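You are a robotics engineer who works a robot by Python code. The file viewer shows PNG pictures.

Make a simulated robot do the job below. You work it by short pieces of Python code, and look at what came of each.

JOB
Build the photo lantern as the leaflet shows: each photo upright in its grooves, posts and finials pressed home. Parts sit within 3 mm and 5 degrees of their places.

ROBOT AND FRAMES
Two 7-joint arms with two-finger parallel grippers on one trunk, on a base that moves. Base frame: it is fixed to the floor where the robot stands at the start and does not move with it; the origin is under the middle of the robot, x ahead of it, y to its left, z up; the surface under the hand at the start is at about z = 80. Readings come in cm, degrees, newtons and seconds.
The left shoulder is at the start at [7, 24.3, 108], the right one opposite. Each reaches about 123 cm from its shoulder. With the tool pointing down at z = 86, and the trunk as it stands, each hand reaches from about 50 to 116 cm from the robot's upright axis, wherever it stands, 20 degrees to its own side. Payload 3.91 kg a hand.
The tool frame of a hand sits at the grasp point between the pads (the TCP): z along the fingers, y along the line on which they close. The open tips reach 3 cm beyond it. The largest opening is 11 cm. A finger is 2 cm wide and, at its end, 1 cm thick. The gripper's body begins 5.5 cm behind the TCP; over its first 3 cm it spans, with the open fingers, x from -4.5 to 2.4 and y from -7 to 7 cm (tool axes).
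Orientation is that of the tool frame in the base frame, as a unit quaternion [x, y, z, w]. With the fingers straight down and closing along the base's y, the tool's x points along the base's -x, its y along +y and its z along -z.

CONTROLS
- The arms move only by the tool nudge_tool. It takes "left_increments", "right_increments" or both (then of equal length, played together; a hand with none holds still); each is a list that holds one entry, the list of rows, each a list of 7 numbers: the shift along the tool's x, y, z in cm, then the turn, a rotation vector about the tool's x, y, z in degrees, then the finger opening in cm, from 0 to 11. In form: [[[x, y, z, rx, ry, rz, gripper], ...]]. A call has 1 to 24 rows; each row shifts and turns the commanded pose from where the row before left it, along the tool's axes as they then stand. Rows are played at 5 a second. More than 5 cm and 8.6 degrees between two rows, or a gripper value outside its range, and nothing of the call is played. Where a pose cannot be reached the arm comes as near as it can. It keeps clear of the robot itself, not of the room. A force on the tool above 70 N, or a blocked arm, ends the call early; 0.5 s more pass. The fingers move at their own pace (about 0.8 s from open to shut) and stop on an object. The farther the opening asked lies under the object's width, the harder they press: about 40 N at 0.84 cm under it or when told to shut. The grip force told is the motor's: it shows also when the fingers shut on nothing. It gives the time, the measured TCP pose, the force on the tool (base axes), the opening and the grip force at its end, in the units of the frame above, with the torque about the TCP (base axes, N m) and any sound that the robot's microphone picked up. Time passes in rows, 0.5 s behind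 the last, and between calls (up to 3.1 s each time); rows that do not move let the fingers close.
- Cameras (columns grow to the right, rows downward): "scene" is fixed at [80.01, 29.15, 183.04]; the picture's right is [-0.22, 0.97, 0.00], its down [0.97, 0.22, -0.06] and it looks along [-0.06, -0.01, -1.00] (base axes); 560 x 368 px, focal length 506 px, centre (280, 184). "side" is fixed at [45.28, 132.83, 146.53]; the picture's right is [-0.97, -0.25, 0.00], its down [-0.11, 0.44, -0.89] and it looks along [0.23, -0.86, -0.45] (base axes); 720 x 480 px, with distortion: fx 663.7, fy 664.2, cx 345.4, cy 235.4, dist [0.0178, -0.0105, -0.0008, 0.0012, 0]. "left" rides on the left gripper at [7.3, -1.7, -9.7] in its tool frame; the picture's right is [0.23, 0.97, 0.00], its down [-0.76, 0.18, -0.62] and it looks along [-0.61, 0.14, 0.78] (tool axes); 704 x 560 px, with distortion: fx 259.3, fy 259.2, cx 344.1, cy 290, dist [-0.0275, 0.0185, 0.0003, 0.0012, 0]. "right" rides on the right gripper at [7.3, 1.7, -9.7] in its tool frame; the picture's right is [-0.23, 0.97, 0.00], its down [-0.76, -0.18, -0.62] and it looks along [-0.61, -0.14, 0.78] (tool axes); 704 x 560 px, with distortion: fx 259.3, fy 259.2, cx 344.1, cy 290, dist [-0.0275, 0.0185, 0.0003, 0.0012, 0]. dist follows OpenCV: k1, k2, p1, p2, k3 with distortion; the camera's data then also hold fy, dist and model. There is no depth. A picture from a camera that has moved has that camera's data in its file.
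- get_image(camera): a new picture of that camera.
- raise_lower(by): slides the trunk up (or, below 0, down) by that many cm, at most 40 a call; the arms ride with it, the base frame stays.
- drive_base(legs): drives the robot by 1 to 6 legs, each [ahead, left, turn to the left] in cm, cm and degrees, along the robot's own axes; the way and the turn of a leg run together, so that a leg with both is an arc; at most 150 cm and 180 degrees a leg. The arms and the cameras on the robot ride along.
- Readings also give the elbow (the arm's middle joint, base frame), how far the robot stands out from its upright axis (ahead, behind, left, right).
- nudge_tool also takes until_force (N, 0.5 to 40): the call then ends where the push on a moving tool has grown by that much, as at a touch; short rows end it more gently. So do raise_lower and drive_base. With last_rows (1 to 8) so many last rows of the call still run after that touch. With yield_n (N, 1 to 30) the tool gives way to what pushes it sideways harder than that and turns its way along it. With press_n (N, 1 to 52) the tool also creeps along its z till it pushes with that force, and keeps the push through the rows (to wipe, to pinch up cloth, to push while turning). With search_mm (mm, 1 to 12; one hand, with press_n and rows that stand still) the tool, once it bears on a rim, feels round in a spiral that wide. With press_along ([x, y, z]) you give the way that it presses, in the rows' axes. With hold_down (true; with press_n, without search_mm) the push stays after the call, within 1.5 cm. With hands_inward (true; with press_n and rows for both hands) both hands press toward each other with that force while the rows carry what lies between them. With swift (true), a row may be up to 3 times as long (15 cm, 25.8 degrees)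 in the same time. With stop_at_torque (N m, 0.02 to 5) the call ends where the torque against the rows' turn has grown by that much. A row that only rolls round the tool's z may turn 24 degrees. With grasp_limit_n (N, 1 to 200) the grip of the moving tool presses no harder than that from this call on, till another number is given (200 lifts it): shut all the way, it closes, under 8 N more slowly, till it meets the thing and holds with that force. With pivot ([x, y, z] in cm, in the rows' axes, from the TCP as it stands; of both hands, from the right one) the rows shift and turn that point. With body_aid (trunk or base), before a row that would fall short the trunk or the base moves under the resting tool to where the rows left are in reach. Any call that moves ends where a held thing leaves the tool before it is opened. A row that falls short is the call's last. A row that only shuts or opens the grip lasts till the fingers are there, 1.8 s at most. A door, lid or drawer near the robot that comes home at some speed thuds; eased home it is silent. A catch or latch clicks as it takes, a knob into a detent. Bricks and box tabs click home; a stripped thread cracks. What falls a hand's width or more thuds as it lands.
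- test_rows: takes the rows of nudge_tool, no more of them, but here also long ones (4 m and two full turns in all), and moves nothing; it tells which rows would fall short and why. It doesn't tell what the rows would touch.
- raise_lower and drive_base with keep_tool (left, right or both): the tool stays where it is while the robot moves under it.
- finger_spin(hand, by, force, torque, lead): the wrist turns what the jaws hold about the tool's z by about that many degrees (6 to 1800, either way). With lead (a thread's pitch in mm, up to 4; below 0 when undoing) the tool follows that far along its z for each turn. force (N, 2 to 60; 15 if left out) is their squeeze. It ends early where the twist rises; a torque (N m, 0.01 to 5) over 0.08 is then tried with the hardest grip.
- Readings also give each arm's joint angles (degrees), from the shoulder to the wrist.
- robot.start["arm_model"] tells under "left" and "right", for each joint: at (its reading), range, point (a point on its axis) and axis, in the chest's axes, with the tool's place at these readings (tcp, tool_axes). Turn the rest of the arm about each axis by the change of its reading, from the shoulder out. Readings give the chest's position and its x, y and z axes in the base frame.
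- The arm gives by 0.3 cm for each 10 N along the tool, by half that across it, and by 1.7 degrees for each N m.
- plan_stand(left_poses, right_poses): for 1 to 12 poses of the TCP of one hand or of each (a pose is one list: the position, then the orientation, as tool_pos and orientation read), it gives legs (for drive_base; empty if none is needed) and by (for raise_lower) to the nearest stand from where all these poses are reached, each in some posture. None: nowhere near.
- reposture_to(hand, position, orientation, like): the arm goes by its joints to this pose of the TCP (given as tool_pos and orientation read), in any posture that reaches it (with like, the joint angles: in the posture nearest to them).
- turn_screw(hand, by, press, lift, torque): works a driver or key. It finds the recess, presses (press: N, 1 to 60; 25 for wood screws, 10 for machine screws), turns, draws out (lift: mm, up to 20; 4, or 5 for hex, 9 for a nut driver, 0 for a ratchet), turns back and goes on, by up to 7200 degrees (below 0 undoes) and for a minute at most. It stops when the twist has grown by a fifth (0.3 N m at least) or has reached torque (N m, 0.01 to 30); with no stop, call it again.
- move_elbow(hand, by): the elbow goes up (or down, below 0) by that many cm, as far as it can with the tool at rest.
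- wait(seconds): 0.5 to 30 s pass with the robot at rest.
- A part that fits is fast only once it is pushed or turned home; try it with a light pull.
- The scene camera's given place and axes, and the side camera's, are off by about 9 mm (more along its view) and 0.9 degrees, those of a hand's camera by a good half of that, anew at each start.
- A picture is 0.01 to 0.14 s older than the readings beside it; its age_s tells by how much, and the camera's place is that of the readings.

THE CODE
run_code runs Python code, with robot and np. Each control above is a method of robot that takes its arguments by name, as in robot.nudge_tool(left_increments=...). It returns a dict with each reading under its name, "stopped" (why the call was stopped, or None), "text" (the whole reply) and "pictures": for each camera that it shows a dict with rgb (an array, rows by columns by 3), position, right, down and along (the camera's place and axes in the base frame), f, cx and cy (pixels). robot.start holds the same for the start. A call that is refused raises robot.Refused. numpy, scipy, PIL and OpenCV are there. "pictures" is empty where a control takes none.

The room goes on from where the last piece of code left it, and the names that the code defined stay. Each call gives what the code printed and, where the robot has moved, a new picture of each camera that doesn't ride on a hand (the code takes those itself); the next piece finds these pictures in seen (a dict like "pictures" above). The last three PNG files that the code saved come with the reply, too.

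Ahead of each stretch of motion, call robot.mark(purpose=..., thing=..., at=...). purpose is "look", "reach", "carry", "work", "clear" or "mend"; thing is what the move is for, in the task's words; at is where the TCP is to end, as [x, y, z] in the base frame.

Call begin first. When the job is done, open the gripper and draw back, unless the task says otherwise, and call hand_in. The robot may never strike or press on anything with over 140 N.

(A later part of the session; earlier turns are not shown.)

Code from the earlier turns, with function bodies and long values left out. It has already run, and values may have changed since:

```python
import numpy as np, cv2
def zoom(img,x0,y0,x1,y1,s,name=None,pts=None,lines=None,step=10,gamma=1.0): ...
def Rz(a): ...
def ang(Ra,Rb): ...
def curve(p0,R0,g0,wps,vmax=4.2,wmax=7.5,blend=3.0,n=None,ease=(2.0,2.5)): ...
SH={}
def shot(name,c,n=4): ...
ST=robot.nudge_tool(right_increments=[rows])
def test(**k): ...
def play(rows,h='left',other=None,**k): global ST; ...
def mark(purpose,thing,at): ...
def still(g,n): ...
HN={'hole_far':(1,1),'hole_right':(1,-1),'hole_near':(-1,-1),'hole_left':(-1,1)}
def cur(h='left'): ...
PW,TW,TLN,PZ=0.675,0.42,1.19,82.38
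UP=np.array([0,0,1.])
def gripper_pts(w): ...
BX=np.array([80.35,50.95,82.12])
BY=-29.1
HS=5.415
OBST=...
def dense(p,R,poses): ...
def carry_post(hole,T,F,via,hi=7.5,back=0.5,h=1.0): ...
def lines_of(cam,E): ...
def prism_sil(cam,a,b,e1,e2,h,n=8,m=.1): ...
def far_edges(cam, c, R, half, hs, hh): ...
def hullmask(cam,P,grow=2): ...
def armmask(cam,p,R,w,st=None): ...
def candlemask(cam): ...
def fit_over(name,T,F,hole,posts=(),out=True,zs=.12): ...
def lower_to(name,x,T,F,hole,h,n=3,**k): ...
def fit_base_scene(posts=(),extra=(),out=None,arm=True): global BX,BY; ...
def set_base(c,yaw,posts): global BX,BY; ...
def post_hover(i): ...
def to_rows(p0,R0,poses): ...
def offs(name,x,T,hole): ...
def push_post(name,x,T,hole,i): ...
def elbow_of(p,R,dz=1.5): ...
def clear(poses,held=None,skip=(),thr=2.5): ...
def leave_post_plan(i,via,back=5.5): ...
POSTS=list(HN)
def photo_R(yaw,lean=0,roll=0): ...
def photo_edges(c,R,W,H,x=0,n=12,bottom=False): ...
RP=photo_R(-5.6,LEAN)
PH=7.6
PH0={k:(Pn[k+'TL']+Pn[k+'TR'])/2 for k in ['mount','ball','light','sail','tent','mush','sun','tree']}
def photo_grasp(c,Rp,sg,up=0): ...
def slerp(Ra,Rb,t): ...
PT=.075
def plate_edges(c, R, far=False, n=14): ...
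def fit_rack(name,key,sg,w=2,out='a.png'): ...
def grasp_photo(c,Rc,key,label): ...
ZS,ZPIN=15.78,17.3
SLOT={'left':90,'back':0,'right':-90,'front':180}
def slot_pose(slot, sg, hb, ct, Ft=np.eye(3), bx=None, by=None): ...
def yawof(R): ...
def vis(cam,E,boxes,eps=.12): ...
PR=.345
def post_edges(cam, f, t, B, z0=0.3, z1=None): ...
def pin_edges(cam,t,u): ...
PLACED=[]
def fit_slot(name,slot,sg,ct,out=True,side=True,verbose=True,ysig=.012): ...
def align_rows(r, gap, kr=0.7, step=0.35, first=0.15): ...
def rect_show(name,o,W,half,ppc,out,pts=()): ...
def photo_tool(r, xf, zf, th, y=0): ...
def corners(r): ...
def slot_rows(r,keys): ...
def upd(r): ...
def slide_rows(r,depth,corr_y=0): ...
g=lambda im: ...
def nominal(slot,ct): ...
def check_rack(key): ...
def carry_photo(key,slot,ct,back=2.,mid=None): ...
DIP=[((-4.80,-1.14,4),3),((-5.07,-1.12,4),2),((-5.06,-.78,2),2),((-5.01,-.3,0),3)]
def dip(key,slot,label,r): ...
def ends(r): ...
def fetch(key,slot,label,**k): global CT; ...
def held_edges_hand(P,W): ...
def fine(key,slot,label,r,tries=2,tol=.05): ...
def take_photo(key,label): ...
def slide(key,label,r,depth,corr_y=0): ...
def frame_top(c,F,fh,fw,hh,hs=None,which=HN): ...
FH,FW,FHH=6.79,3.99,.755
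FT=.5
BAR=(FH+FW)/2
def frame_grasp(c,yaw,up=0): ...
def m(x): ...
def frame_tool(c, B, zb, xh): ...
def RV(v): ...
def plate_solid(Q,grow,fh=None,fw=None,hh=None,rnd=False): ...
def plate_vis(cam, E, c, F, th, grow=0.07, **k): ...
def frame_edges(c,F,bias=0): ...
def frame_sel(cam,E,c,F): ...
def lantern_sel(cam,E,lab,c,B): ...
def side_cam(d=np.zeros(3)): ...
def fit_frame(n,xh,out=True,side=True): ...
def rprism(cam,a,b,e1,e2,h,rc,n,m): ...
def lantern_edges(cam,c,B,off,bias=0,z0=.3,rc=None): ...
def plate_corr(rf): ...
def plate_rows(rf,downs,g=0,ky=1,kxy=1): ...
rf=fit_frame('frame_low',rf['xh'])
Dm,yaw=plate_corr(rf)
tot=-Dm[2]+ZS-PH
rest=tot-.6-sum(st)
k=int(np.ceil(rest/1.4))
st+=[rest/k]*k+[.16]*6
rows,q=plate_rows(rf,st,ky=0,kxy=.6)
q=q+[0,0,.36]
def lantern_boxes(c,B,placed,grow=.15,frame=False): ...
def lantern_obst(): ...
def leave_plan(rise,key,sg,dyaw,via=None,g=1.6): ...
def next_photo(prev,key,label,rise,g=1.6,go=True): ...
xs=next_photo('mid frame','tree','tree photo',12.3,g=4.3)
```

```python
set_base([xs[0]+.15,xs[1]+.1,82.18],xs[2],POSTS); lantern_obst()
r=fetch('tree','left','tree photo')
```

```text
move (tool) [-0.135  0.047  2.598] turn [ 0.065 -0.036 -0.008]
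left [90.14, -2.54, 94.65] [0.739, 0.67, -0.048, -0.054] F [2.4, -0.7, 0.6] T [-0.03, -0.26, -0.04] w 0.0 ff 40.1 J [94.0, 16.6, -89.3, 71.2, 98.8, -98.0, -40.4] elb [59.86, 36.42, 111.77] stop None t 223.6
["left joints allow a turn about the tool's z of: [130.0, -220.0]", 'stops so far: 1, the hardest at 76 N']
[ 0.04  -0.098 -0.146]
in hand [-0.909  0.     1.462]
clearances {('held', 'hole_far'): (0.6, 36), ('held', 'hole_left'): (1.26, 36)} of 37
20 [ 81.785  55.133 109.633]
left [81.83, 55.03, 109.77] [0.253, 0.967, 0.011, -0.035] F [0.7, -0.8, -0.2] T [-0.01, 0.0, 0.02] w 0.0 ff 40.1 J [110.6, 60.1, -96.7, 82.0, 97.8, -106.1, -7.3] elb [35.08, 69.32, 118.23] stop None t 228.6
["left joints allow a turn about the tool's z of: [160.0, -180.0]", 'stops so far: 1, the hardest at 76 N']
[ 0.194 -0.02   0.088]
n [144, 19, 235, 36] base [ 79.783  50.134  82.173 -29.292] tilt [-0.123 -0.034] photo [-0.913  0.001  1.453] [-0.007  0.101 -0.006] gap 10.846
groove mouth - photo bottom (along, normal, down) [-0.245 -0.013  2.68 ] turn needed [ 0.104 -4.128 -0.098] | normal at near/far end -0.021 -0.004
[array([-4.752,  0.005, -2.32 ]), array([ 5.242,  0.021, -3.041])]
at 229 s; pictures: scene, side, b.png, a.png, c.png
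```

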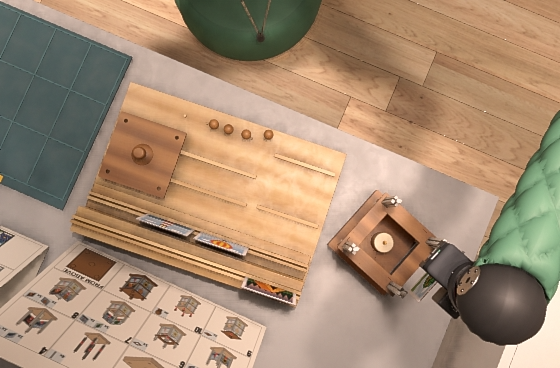

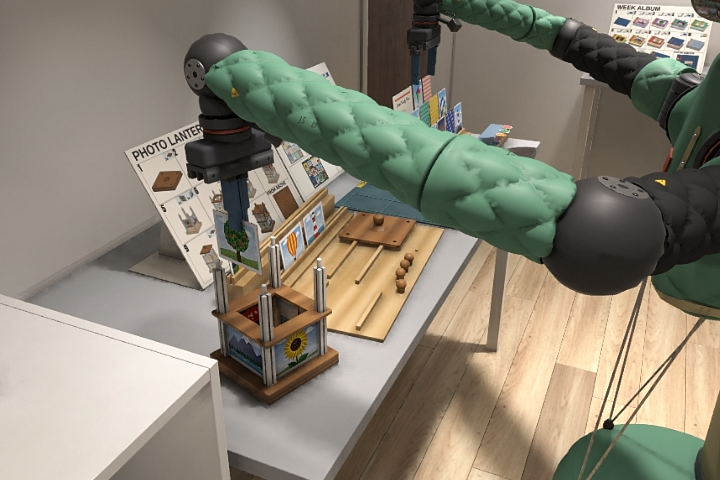

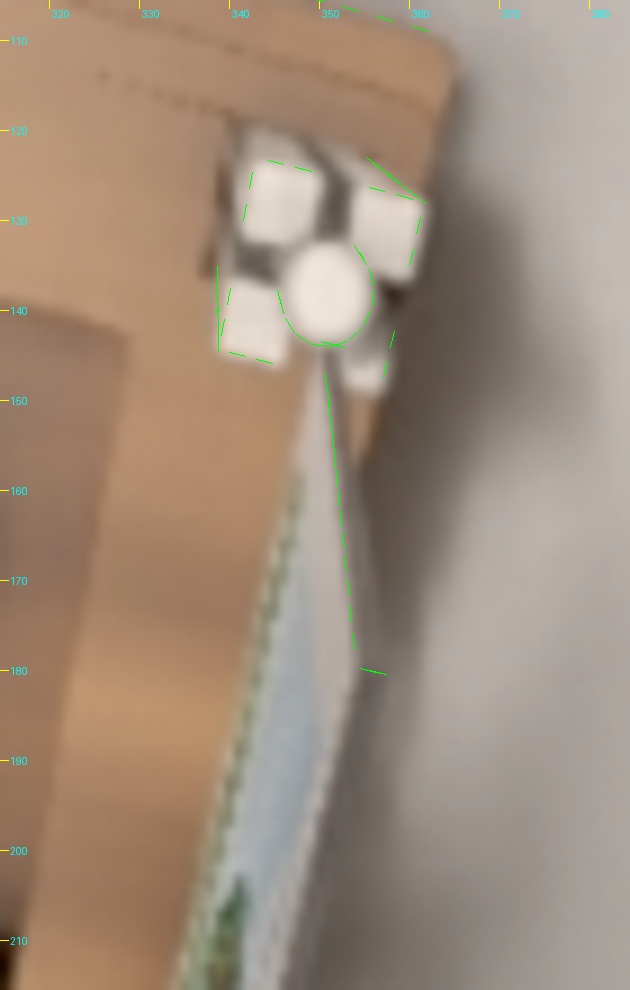

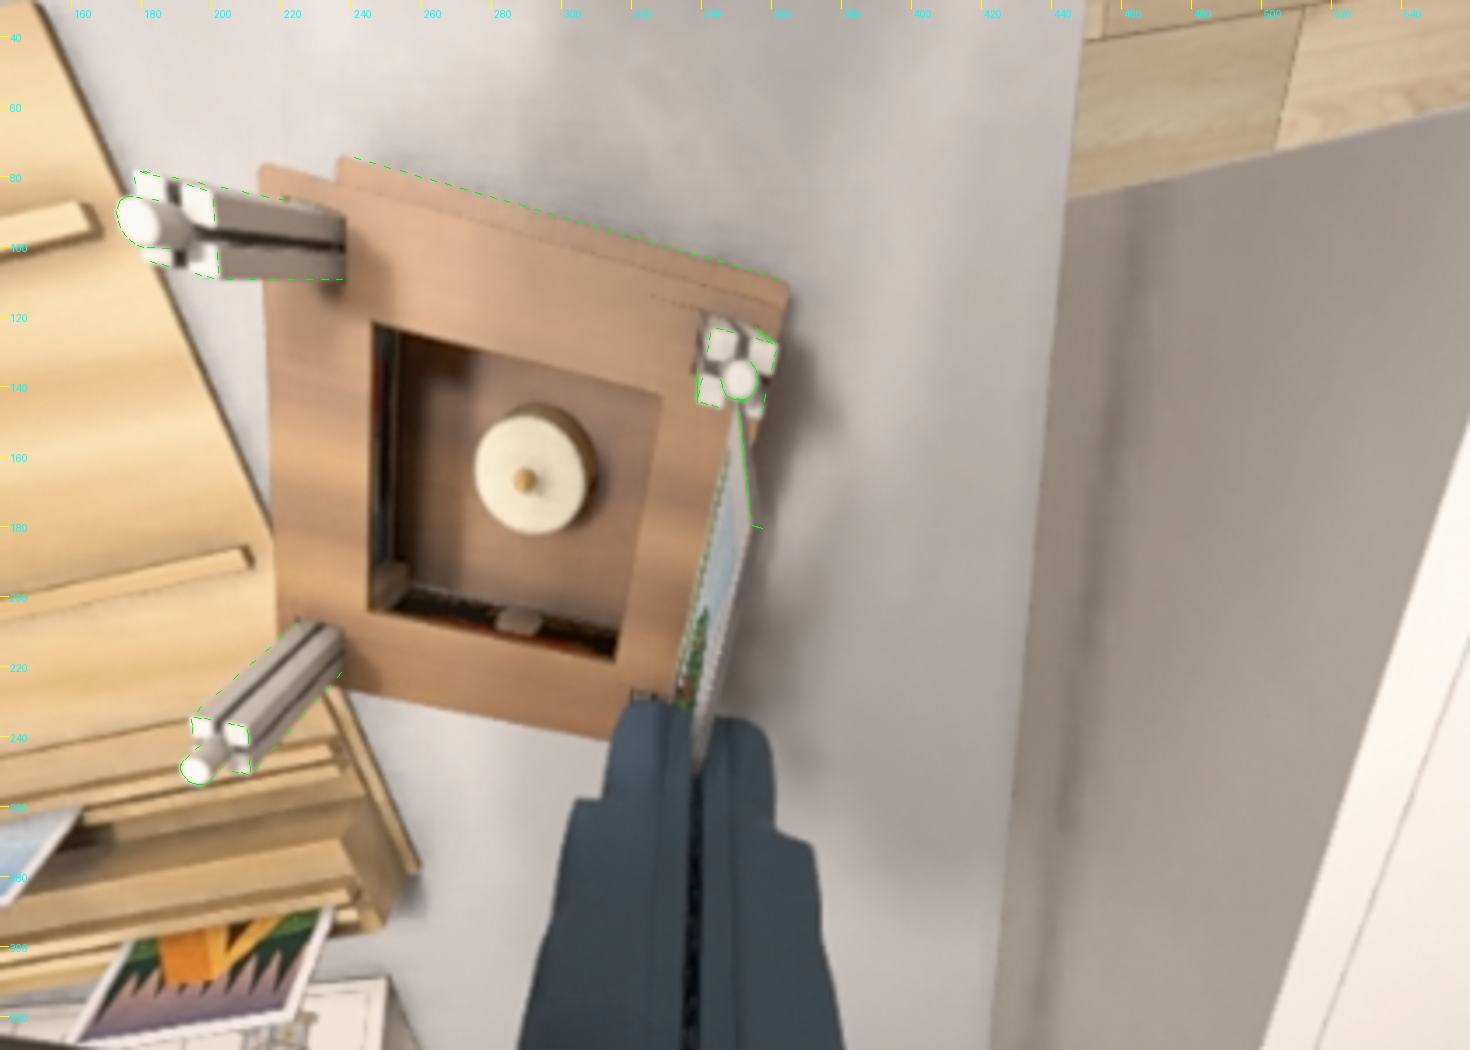

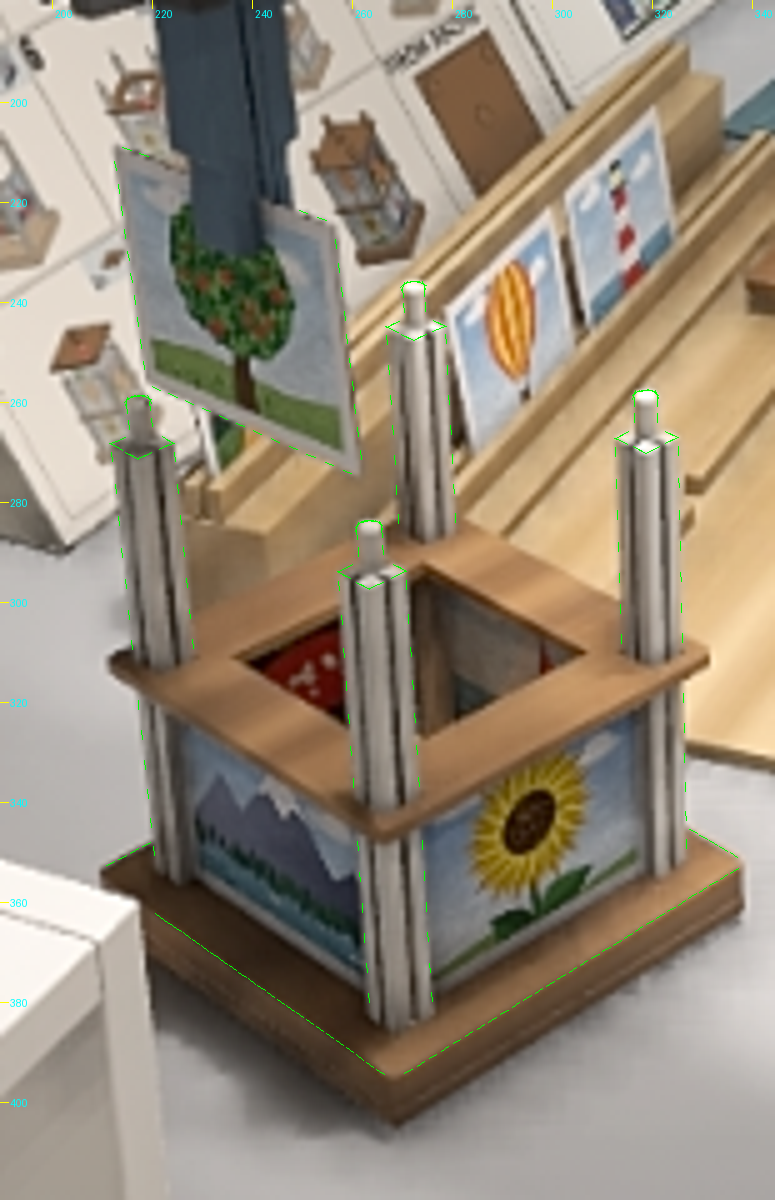

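```python
r=dip('tree','left','tree photo',r); print(ends(r))
if ST['stopped'] is None and r['d'][2]<.8:
    r=fine('tree','left','tree photo',r); print(corners(r),ends(r))
```

```text
left [81.5, 55.17, 107.34] [0.254, 0.967, 0.0, -0.003] F [0.7, 1.3, -0.3] T [0.01, 0.03, 0.0] w 0.0 ff 39.8 J [108.5, 62.5, -95.6, 84.8, 97.4, -101.4, -6.9] elb [33.78, 70.48, 116.53] stop None t 231.1
["left joints allow a turn about the tool's z of: [160.0, -180.0]", 'stops so far: 1, the hardest at 76 N']
n [139, 17, 222, 33] base [ 79.846  50.294  82.191 -30.147] tilt [-0.064 -0.189] photo [-0.881 -0.003  1.441] [ 0.008 -0.111 -0.013] gap 10.831
groove mouth - photo bottom (along, normal, down) [-0.116  0.23   0.21 ] turn needed [-0.083  0.058  0.754] | normal at near/far end 0.296 0.164
[array([-4.894, -0.164, -0.215]), array([ 5.125, -0.296, -0.204])]
0.2957588410606337
left [81.51, 55.5, 107.14] [0.259, 0.966, -0.001, -0.003] F [-0.4, 0.6, -1.0] T [0.02, -0.01, 0.01] w 0.0 ff 40.5 J [108.3, 62.4, -95.5, 84.4, 97.4, -101.4, -7.7] elb [34.09, 70.39, 116.54] stop None t 231.8
["left joints allow a turn about the tool's z of: [160.0, -180.0]", 'stops so far: 1, the hardest at 76 N']
n [140, 17, 222, 34] base [ 79.922  50.407  82.175 -30.363] tilt [ 0.032 -0.194] photo [-0.887 -0.004  1.436] [ 0.004 -0.043 -0.021] gap 10.831
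groove mouth - photo bottom (along, normal, down) [-0.077  0.039  0.131] turn needed [-0.055 -0.087  0.377] | normal at near/far end 0.072 0.006
left [81.53, 55.53, 107.17] [0.262, 0.965, 0.0, -0.003] F [0.3, 0.1, -1.1] T [-0.02, 0.01, 0.01] w 0.0 ff 39.9 J [108.3, 62.4, -95.5, 84.3, 97.4, -101.4, -8.2] elb [34.09, 70.39, 116.54] stop None t 232.5
["left joints allow a turn about the tool's z of: [160.0, -180.0]", 'stops so far: 1, the hardest at 76 N']
n [139, 17, 222, 34] base [ 79.849  50.466  82.279 -30.446] tilt [-0.006 -0.175] photo [-0.893 -0.     1.454] [-0.004 -0.065 -0.02 ] gap 10.826
groove mouth - photo bottom (along, normal, down) [-0.064  0.031  0.113] turn needed [-0.054 -0.086 -0.009] | normal at near/far end 0.030 0.032
[array([-4.946, -0.032, -0.106]), array([ 5.074, -0.03 , -0.121])] 0.031670623396300085
at 232 s; pictures: scene, side, b.png
```

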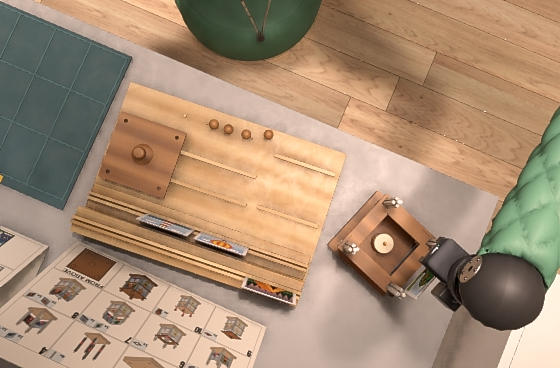

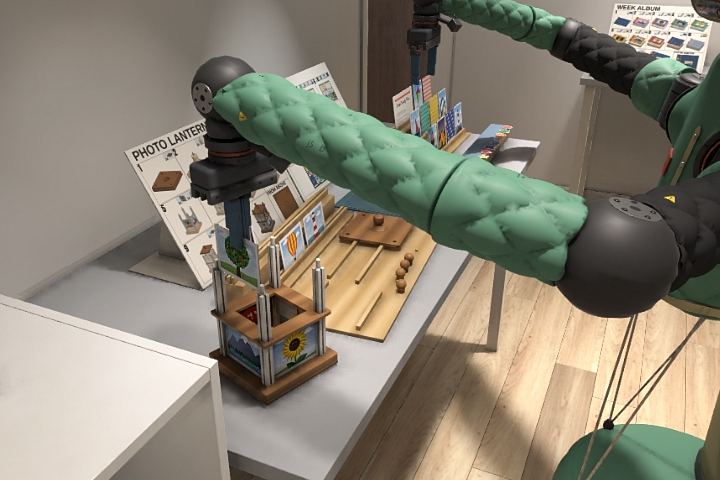

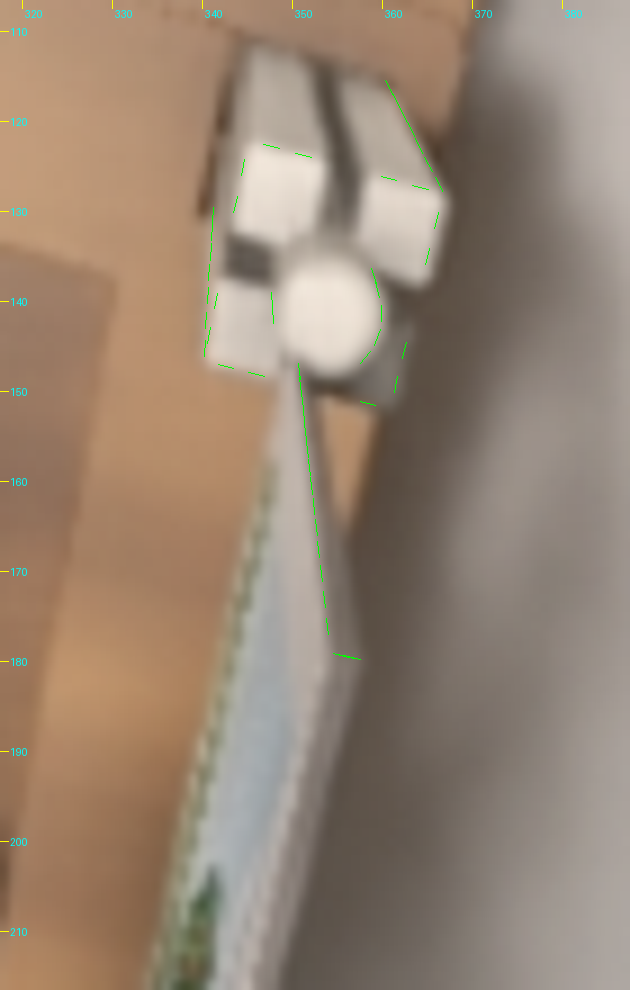

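```python
DU=ZS-PH-FT
d=slide('tree','tree photo',r,DU,.015)
```

```text
left [81.53, 55.51, 99.43] [0.263, 0.965, 0.001, -0.001] F [0.9, -0.3, -0.6] T [-0.03, -0.01, 0.0] w 0.0 ff 40.1 J [103.6, 64.0, -96.8, 86.9, 95.4, -95.4, -7.7] elb [33.35, 71.11, 113.95] stop stopped in row 16 (left hand): the force on the tool changed by as much as was asked; the commanded pose now lies on the row's line, as far along as the tool got t 237.8
["left joints allow a turn about the tool's z of: [160.0, -180.0]", 'stops so far: 1, the hardest at 76 N', "stopped in row 16 (left hand): the force on the tool changed by as much as was asked; the commanded pose now lies on the row's line, as far along as the tool got"]
end - planned [-0.015 -0.008  0.008]
at 238 s; pictures: scene, side, c.png
```

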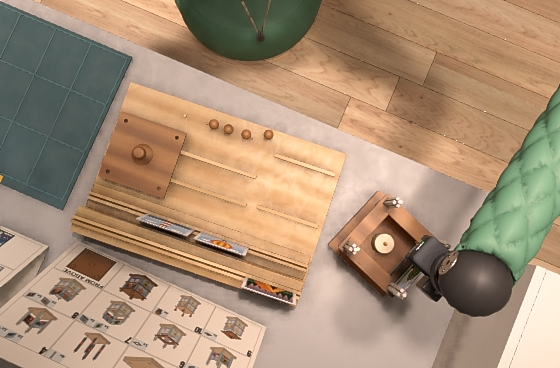

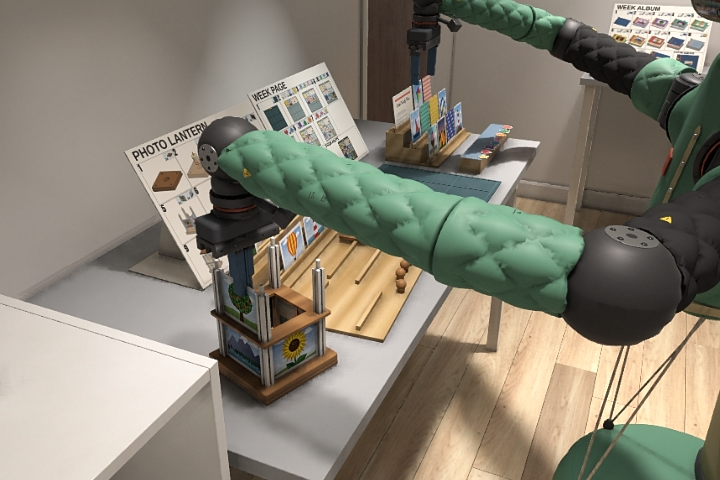

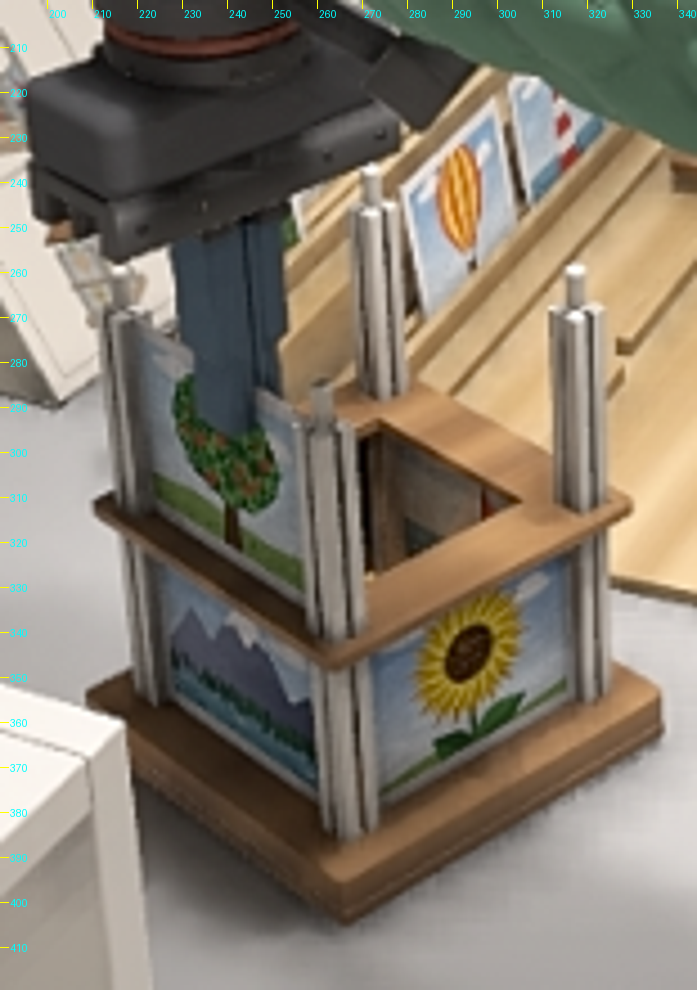

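```python
PLACED.append(('left',1)); lantern_obst()
xs=next_photo('tree photo','light','lighthouse photo',5.0)
```

```text
dyaw -65.18914677728402
clearances {('fing', 'hole_right'): (2.09, 5), ('fing', 'light'): (1.45, 29)} of 30
15 8.611786475141308 6.1925726298916395
left [81.49, 55.34, 104.22] [0.263, 0.965, 0.0, -0.002] F [0.1, 0.2, 0.2] T [0.01, 0.02, 0.0] w 1.6 ff 0.1 J [105.6, 63.3, -94.6, 85.7, 96.2, -99.5, -7.8] elb [33.84, 71.13, 115.11] stop None t 239.2
["left joints allow a turn about the tool's z of: [160.0, -180.0]", 'stops so far: 1, the hardest at 76 N']
left [86.63, 9.38, 93.14] [0.738, 0.67, -0.052, -0.057] F [-0.4, 0.2, -0.5] T [-0.01, -0.02, 0.02] w 1.91 ff 0.0 J [95.5, 29.2, -93.5, 83.0, 101.0, -95.2, -41.7] elb [55.69, 47.31, 112.59] stop None t 243.3
["left joints allow a turn about the tool's z of: [130.0, -220.0]", 'stops so far: 1, the hardest at 76 N']
[-0.086 -0.053 -0.144] 0.23481566594470785
fit [(68, 0.15)] x [ 79.728  50.423 -30.29 ] sd [0.016 0.013 0.154]
at 243 s; pictures: scene, side, a.png
```

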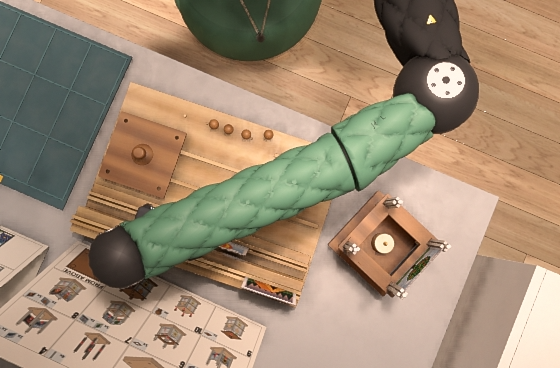

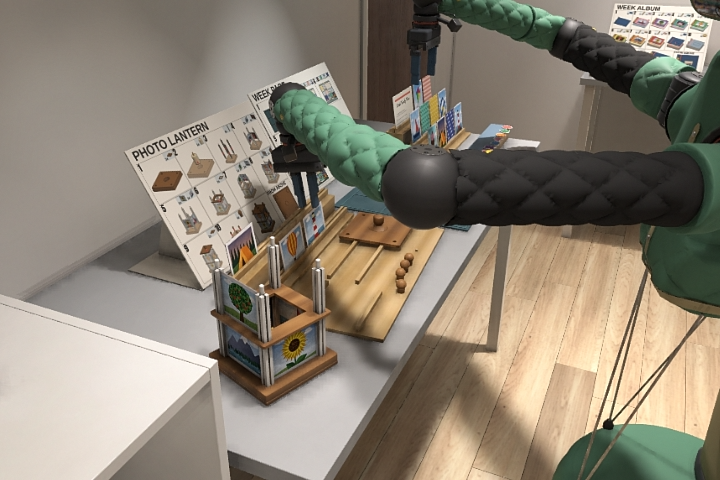

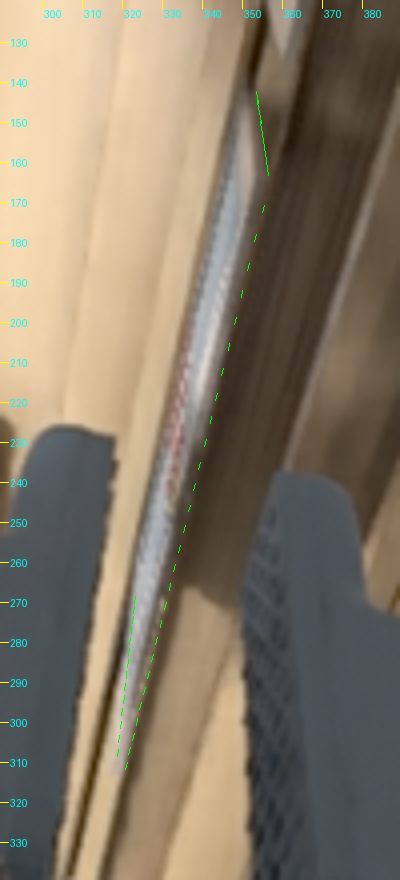

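```python
print(DIP)
set_base([xs[0]+.1,xs[1]+.02,82.18],xs[2],POSTS); lantern_obst()
r=fetch('light','back','lighthouse photo')
```

```text
[((-4.8, -1.14, 4), 3), ((-5.07, -1.12, 4), 2), ((-5.06, -0.78, 2), 2), ((-5.01, -0.3, 0), 3)]
move (tool) [ 0.062 -0.032  2.346] turn [-0.232  0.016  0.032]
left [86.35, 9.7, 90.92] [0.738, 0.671, -0.049, -0.056] F [2.0, 0.5, 1.6] T [-0.04, -0.24, -0.02] w 0.02 ff 39.3 J [94.1, 29.7, -93.7, 84.0, 99.6, -94.0, -41.4] elb [55.73, 47.88, 111.41] stop None t 245.3
["left joints allow a turn about the tool's z of: [130.0, -220.0]", 'stops so far: 1, the hardest at 76 N']
[0.071 0.209 0.136]
in hand [-1.219  0.     1.74 ]
clearances {('held', 'ball'): (1.17, 1), ('held', 'hole_right'): (0.6, 28), ('held', 'hole_far'): (1.26, 28)} of 29
16 [ 84.908  48.404 109.931]
left [85.13, 48.36, 109.69] [0.867, 0.498, 0.026, -0.016] F [0.0, -0.4, -0.6] T [0.0, -0.01, 0.02] w 0.01 ff 39.2 J [105.9, 56.1, -90.4, 83.6, 93.6, -103.2, -92.8] elb [39.03, 67.11, 117.35] stop None t 249.6
["left joints allow a turn about the tool's z of: [70.0, -260.0]", 'stops so far: 1, the hardest at 76 N']
[ 0.31  -0.075 -0.249]
n [136, 19, 212, 39] base [ 79.933  50.135  82.18  -30.366] tilt [-0.146 -0.004] photo [-1.246  0.005  1.784] [ 0.007 -0.02   0.023] gap 10.819
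groove mouth - photo bottom (along, normal, down) [-0.407 -0.076  2.294] turn needed [-0.042 -3.374  0.098] | normal at near/far end -0.068 -0.085
[array([-4.594,  0.085, -1.999]), array([ 5.408,  0.068, -2.588])]
at 250 s; pictures: scene, side, b.png, a.png, c.png
```

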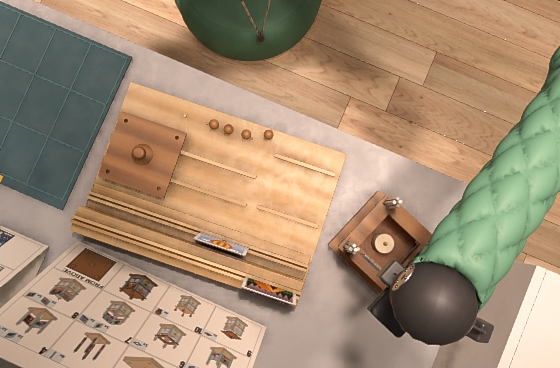

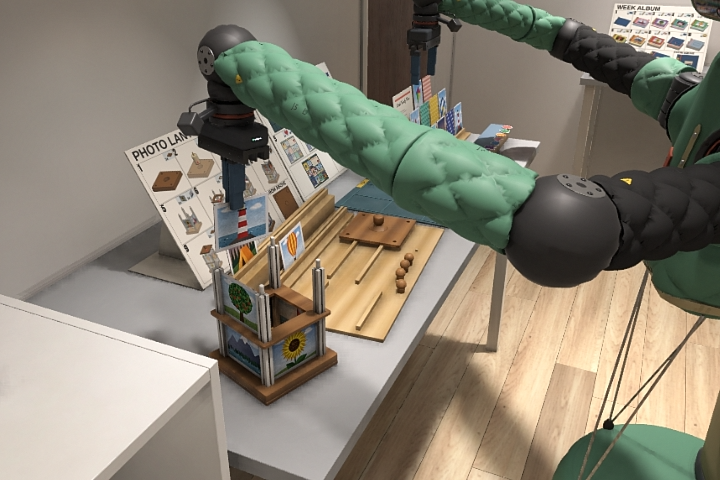

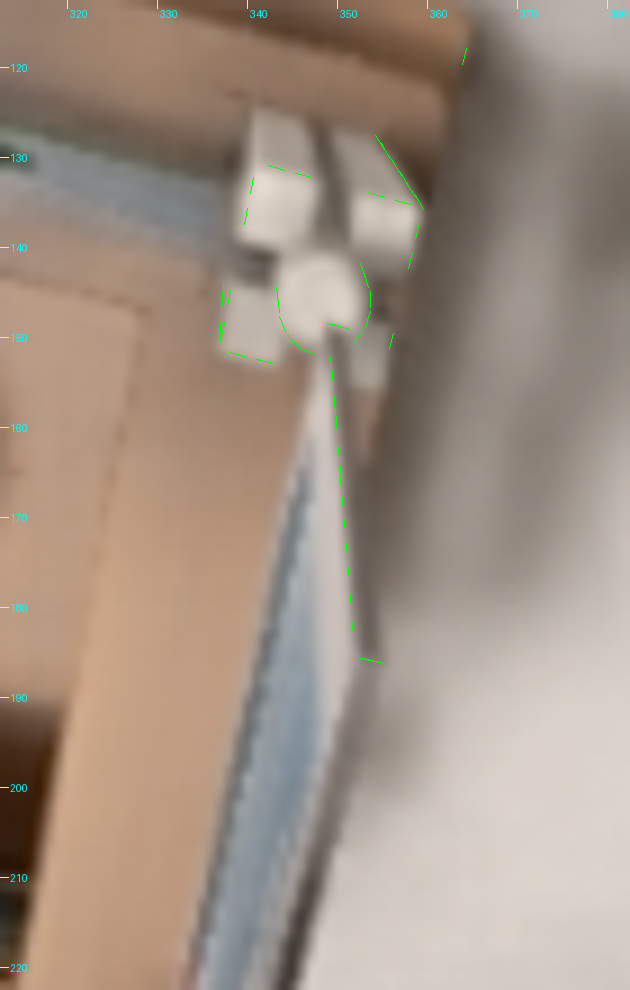

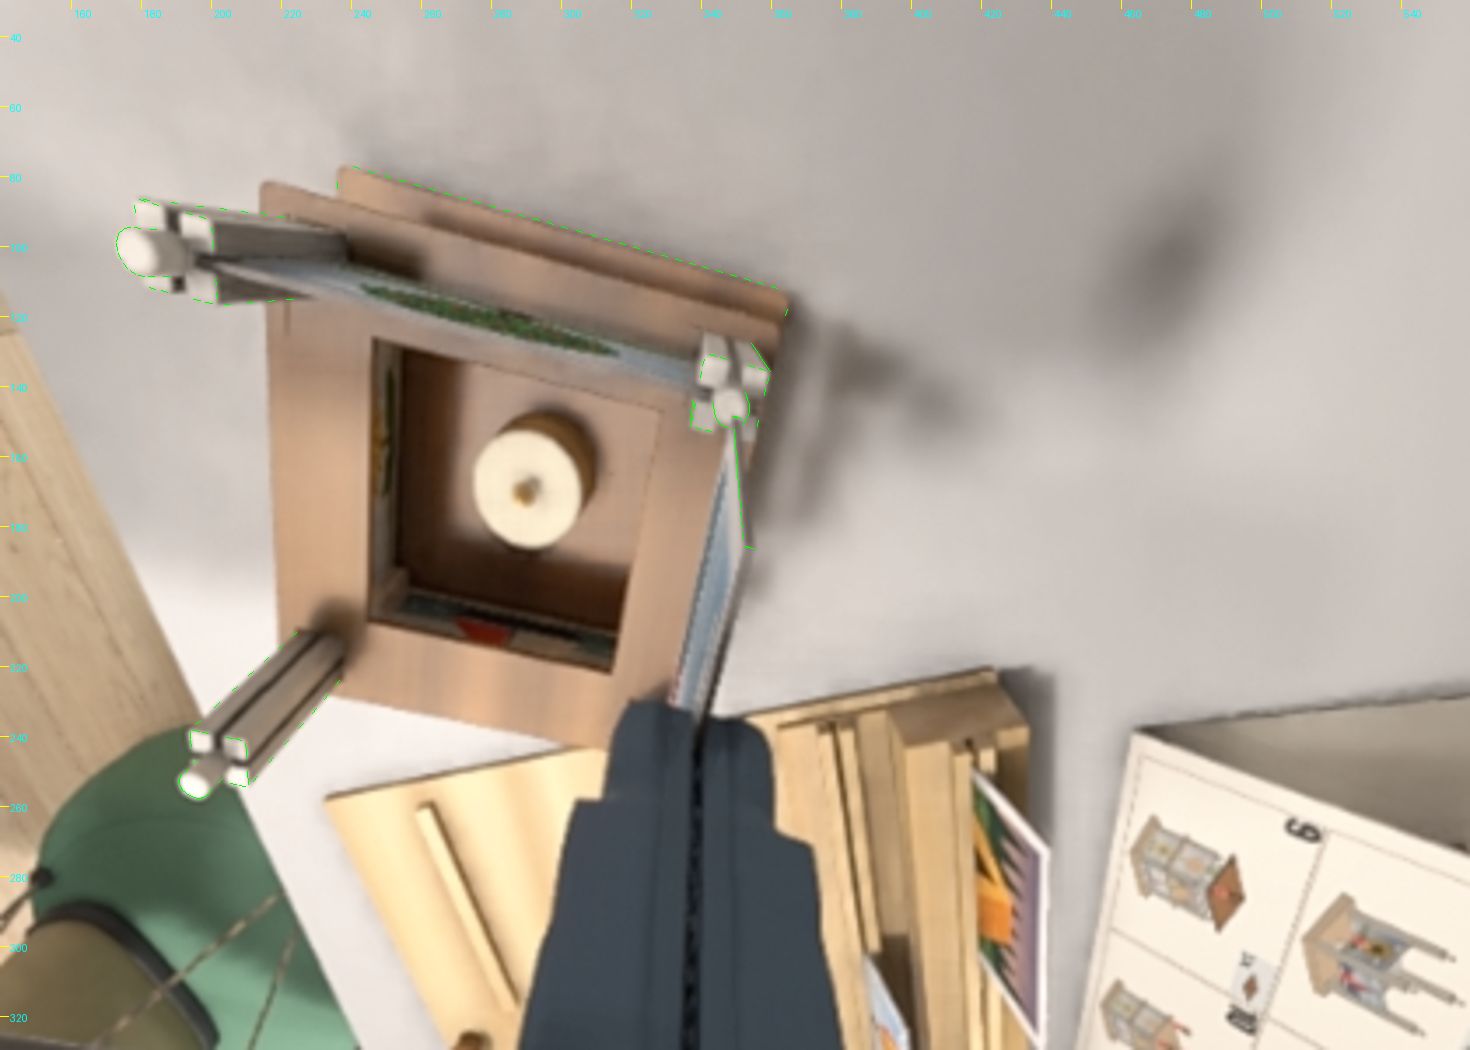

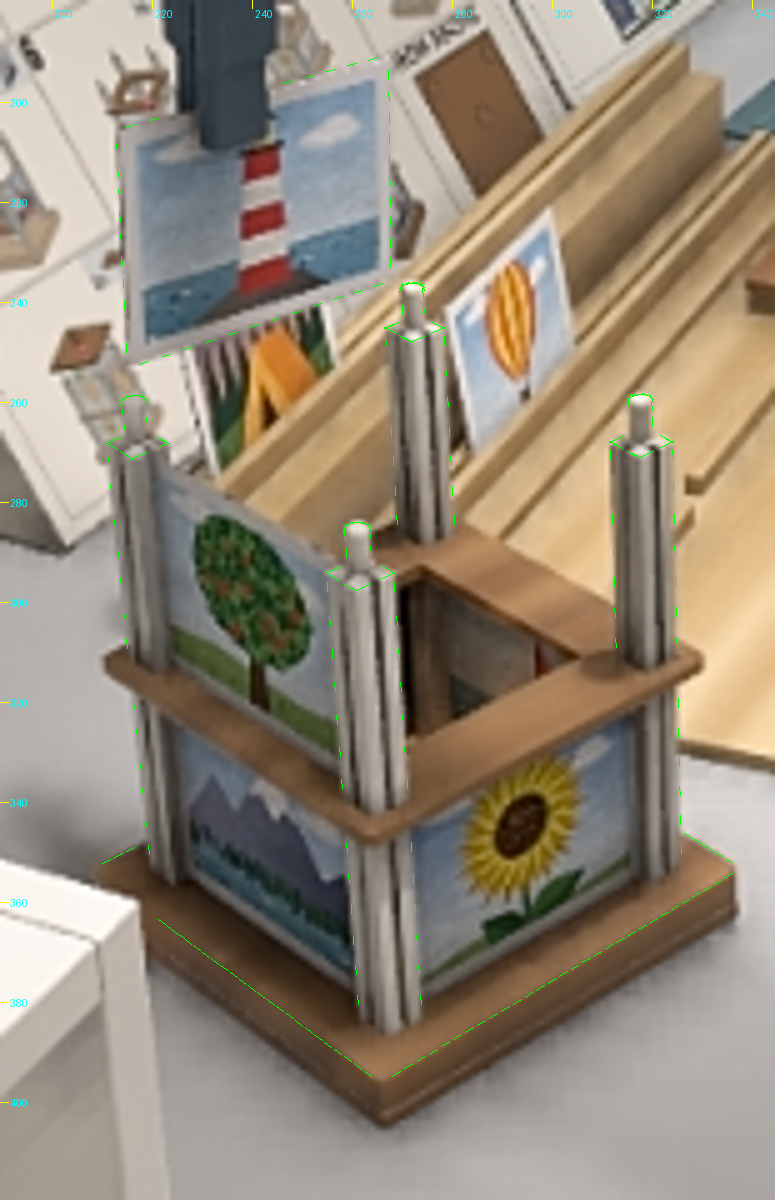

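```python
r=dip('light','back','lighthouse photo',r); print(ends(r))
if ST['stopped'] is None and r['d'][2]<.8:
    r=fine('light','back','lighthouse photo',r); print(corners(r),ends(r))
```

```text
left [84.88, 48.79, 107.77] [0.869, 0.495, 0.003, -0.003] F [0.0, -0.9, 0.6] T [-0.03, 0.02, -0.01] w 0.01 ff 39.8 J [103.9, 56.6, -89.7, 83.0, 95.6, -102.4, -93.8] elb [39.03, 67.34, 116.08] stop None t 252.1
["left joints allow a turn about the tool's z of: [70.0, -260.0]", 'stops so far: 1, the hardest at 76 N']
n [134, 17, 195, 36] base [ 79.823  50.394  82.22  -30.327] tilt [ 0.141 -0.174] photo [-1.241  0.003  1.817] [ 0.003 -0.087  0.013] gap 10.84
groove mouth - photo bottom (along, normal, down) [-0.057  0.046  0.302] turn needed [-0.025 -0.533 -0.362] | normal at near/far end 0.014 0.077
[array([-4.952, -0.078, -0.255]), array([ 5.067, -0.014, -0.348])]
0.07750761854697681
left [85.1, 48.51, 107.81] [0.867, 0.498, 0.003, -0.003] F [-0.8, 0.9, -0.1] T [0.02, 0.01, -0.02] w 0.01 ff 39.2 J [103.9, 56.5, -89.6, 82.9, 95.6, -102.5, -93.2] elb [38.98, 67.45, 116.25] stop None t 252.7
["left joints allow a turn about the tool's z of: [70.0, -260.0]", 'stops so far: 1, the hardest at 76 N']
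n [139, 17, 206, 34] base [ 79.905  50.06   82.293 -30.016] tilt [-0.3   -0.029] photo [-1.244  0.003  1.819] [ 0.011 -0.055  0.008] gap 10.844
groove mouth - photo bottom (along, normal, down) [-0.046 -0.034  0.325] turn needed [ 0.037 -0.13  -0.203] | normal at near/far end -0.052 -0.017
left [85.17, 48.64, 107.6] [0.867, 0.498, 0.003, -0.003] F [0.7, -0.5, -0.6] T [0.03, -0.01, 0.01] w 0.01 ff 39.4 J [103.8, 56.6, -89.6, 83.0, 95.5, -102.4, -93.2] elb [38.81, 67.45, 116.15] stop None t 253.4
["left joints allow a turn about the tool's z of: [70.0, -260.0]", 'stops so far: 1, the hardest at 76 N']
n [134, 17, 206, 37] base [ 79.935  50.282  82.084 -30.514] tilt [ 0.089 -0.126] photo [-1.247  0.005  1.845] [ 0.004 -0.072  0.014] gap 10.832
groove mouth - photo bottom (along, normal, down) [-0.037  0.003  0.277] turn needed [-0.06  -0.545  0.326] | normal at near/far end 0.031 -0.026
[array([-4.972,  0.026, -0.229]), array([ 5.047, -0.031, -0.325])] 0.03111976462949329
at 253 s; pictures: scene, side, b.png
```

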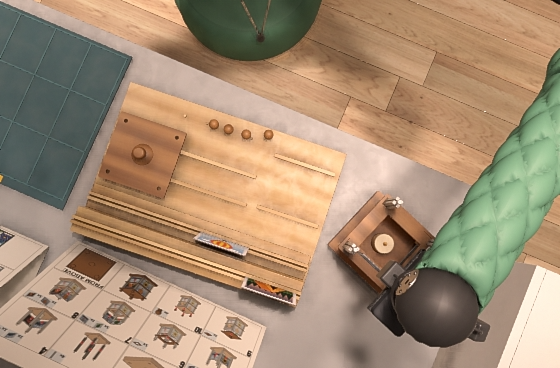

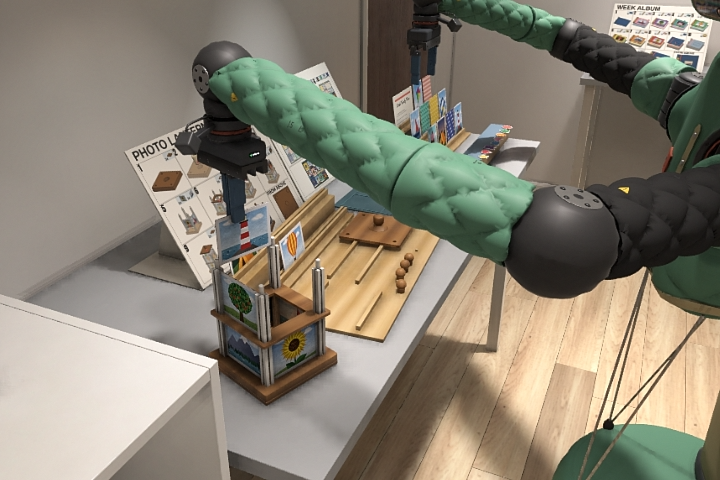

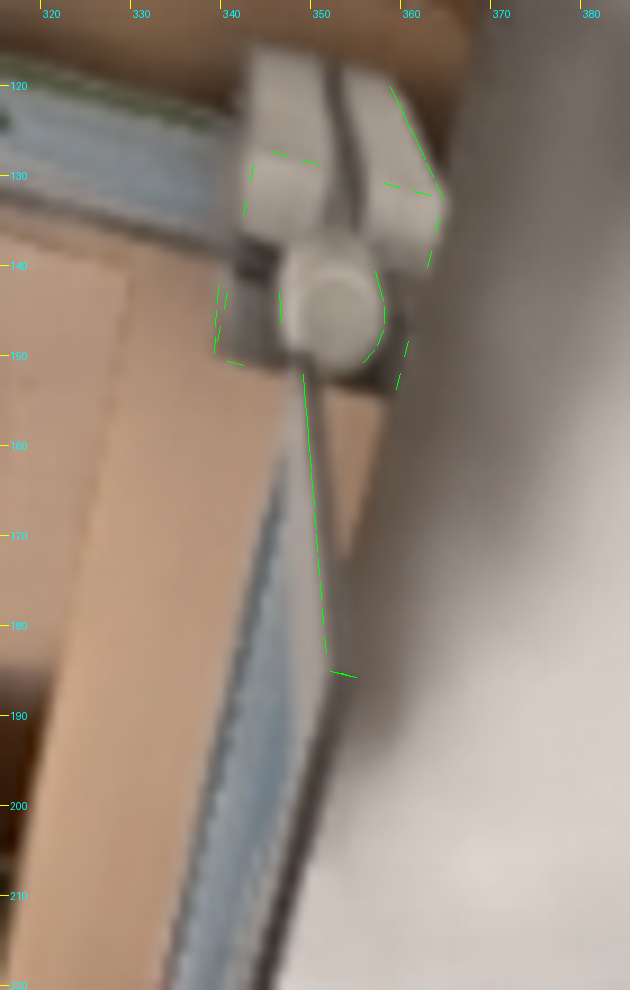

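```python
d=slide('light','lighthouse photo',r,DU,0)
```

```text
left [85.05, 48.51, 99.73] [0.867, 0.499, 0.001, -0.003] F [0.4, 0.1, 2.3] T [-0.06, 0.03, 0.03] w 0.01 ff 38.8 J [99.2, 58.0, -91.0, 85.3, 93.8, -96.9, -92.7] elb [38.54, 68.07, 113.12] stop stopped in row 17 (left hand): the force on the tool changed by as much as was asked; the commanded pose now lies on the row's line, as far along as the tool got t 258.9
["left joints allow a turn about the tool's z of: [70.0, -260.0]", 'stops so far: 1, the hardest at 76 N', "stopped in row 17 (left hand): the force on the tool changed by as much as was asked; the commanded pose now lies on the row's line, as far along as the tool got"]
end - planned [-0.013 -0.022  0.014]
at 259 s; pictures: scene, side, c.png
```

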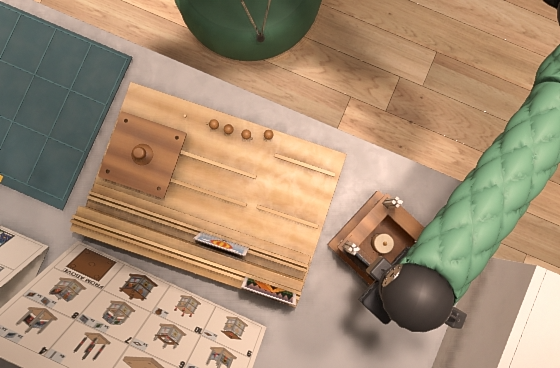

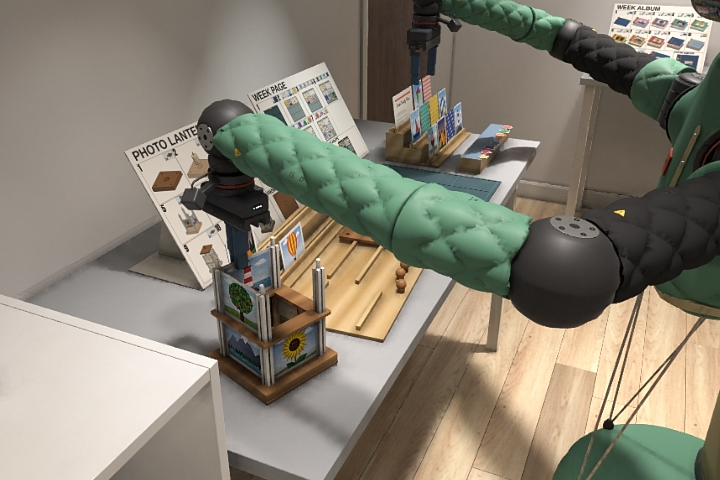

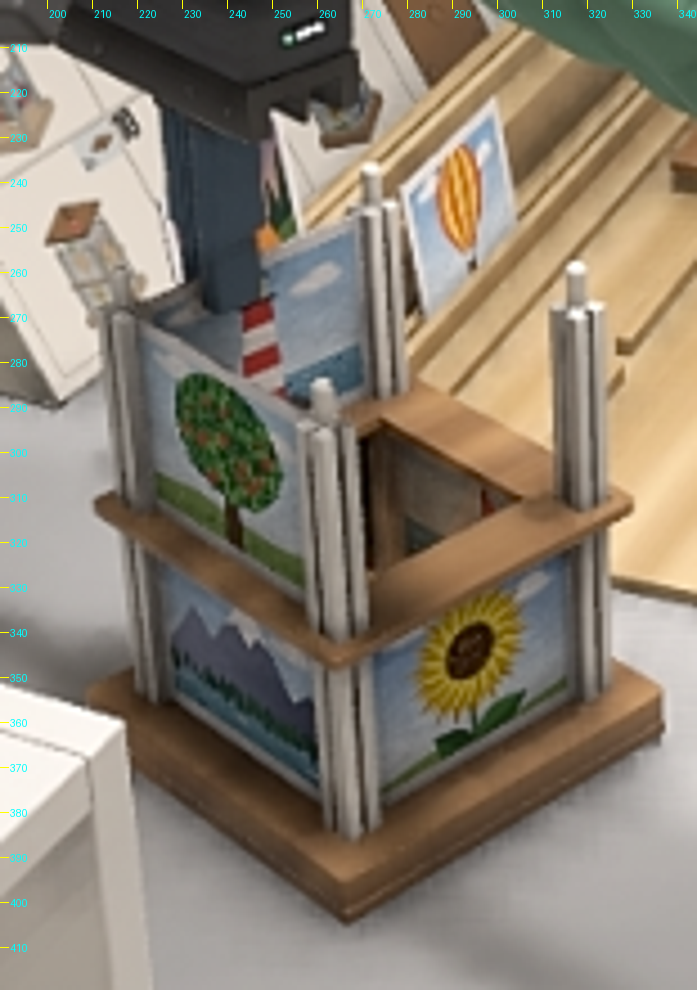

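```python
PLACED.append(('back',1)); lantern_obst()
xs=next_photo('lighthouse photo','ball','balloon photo',5.0)
```

```text
dyaw 24.555584466819113
clearances {('fing', 'hole_right'): (2.41, 3), ('fing', 'ball'): (1.45, 21)} of 22
11 8.414316370850567 3.88540903771305
left [84.87, 48.75, 104.59] [0.867, 0.499, 0.001, -0.003] F [-0.1, -0.4, -0.3] T [-0.01, -0.02, -0.02] w 1.59 ff 0.0 J [101.3, 57.3, -89.0, 84.2, 94.6, -100.9, -92.9] elb [38.65, 68.0, 114.7] stop None t 260.5
["left joints allow a turn about the tool's z of: [70.0, -260.0]", 'stops so far: 1, the hardest at 76 N']
left [87.91, 20.58, 93.06] [0.738, 0.671, -0.048, -0.054] F [0.4, -1.1, -0.6] T [0.03, 0.02, 0.0] w 2.01 ff 0.2 J [94.6, 37.2, -92.2, 83.5, 98.6, -96.8, -49.0] elb [52.1, 53.93, 111.91] stop None t 263.8
["left joints allow a turn about the tool's z of: [120.0, -220.0]", 'stops so far: 1, the hardest at 76 N']
[ 0.009 -0.123 -0.195] 0.37975212933232944
fit [(51, 0.19)] x [ 79.704  50.338 -30.442] sd [0.017 0.016 0.205]
at 264 s; pictures: scene, side, a.png
```

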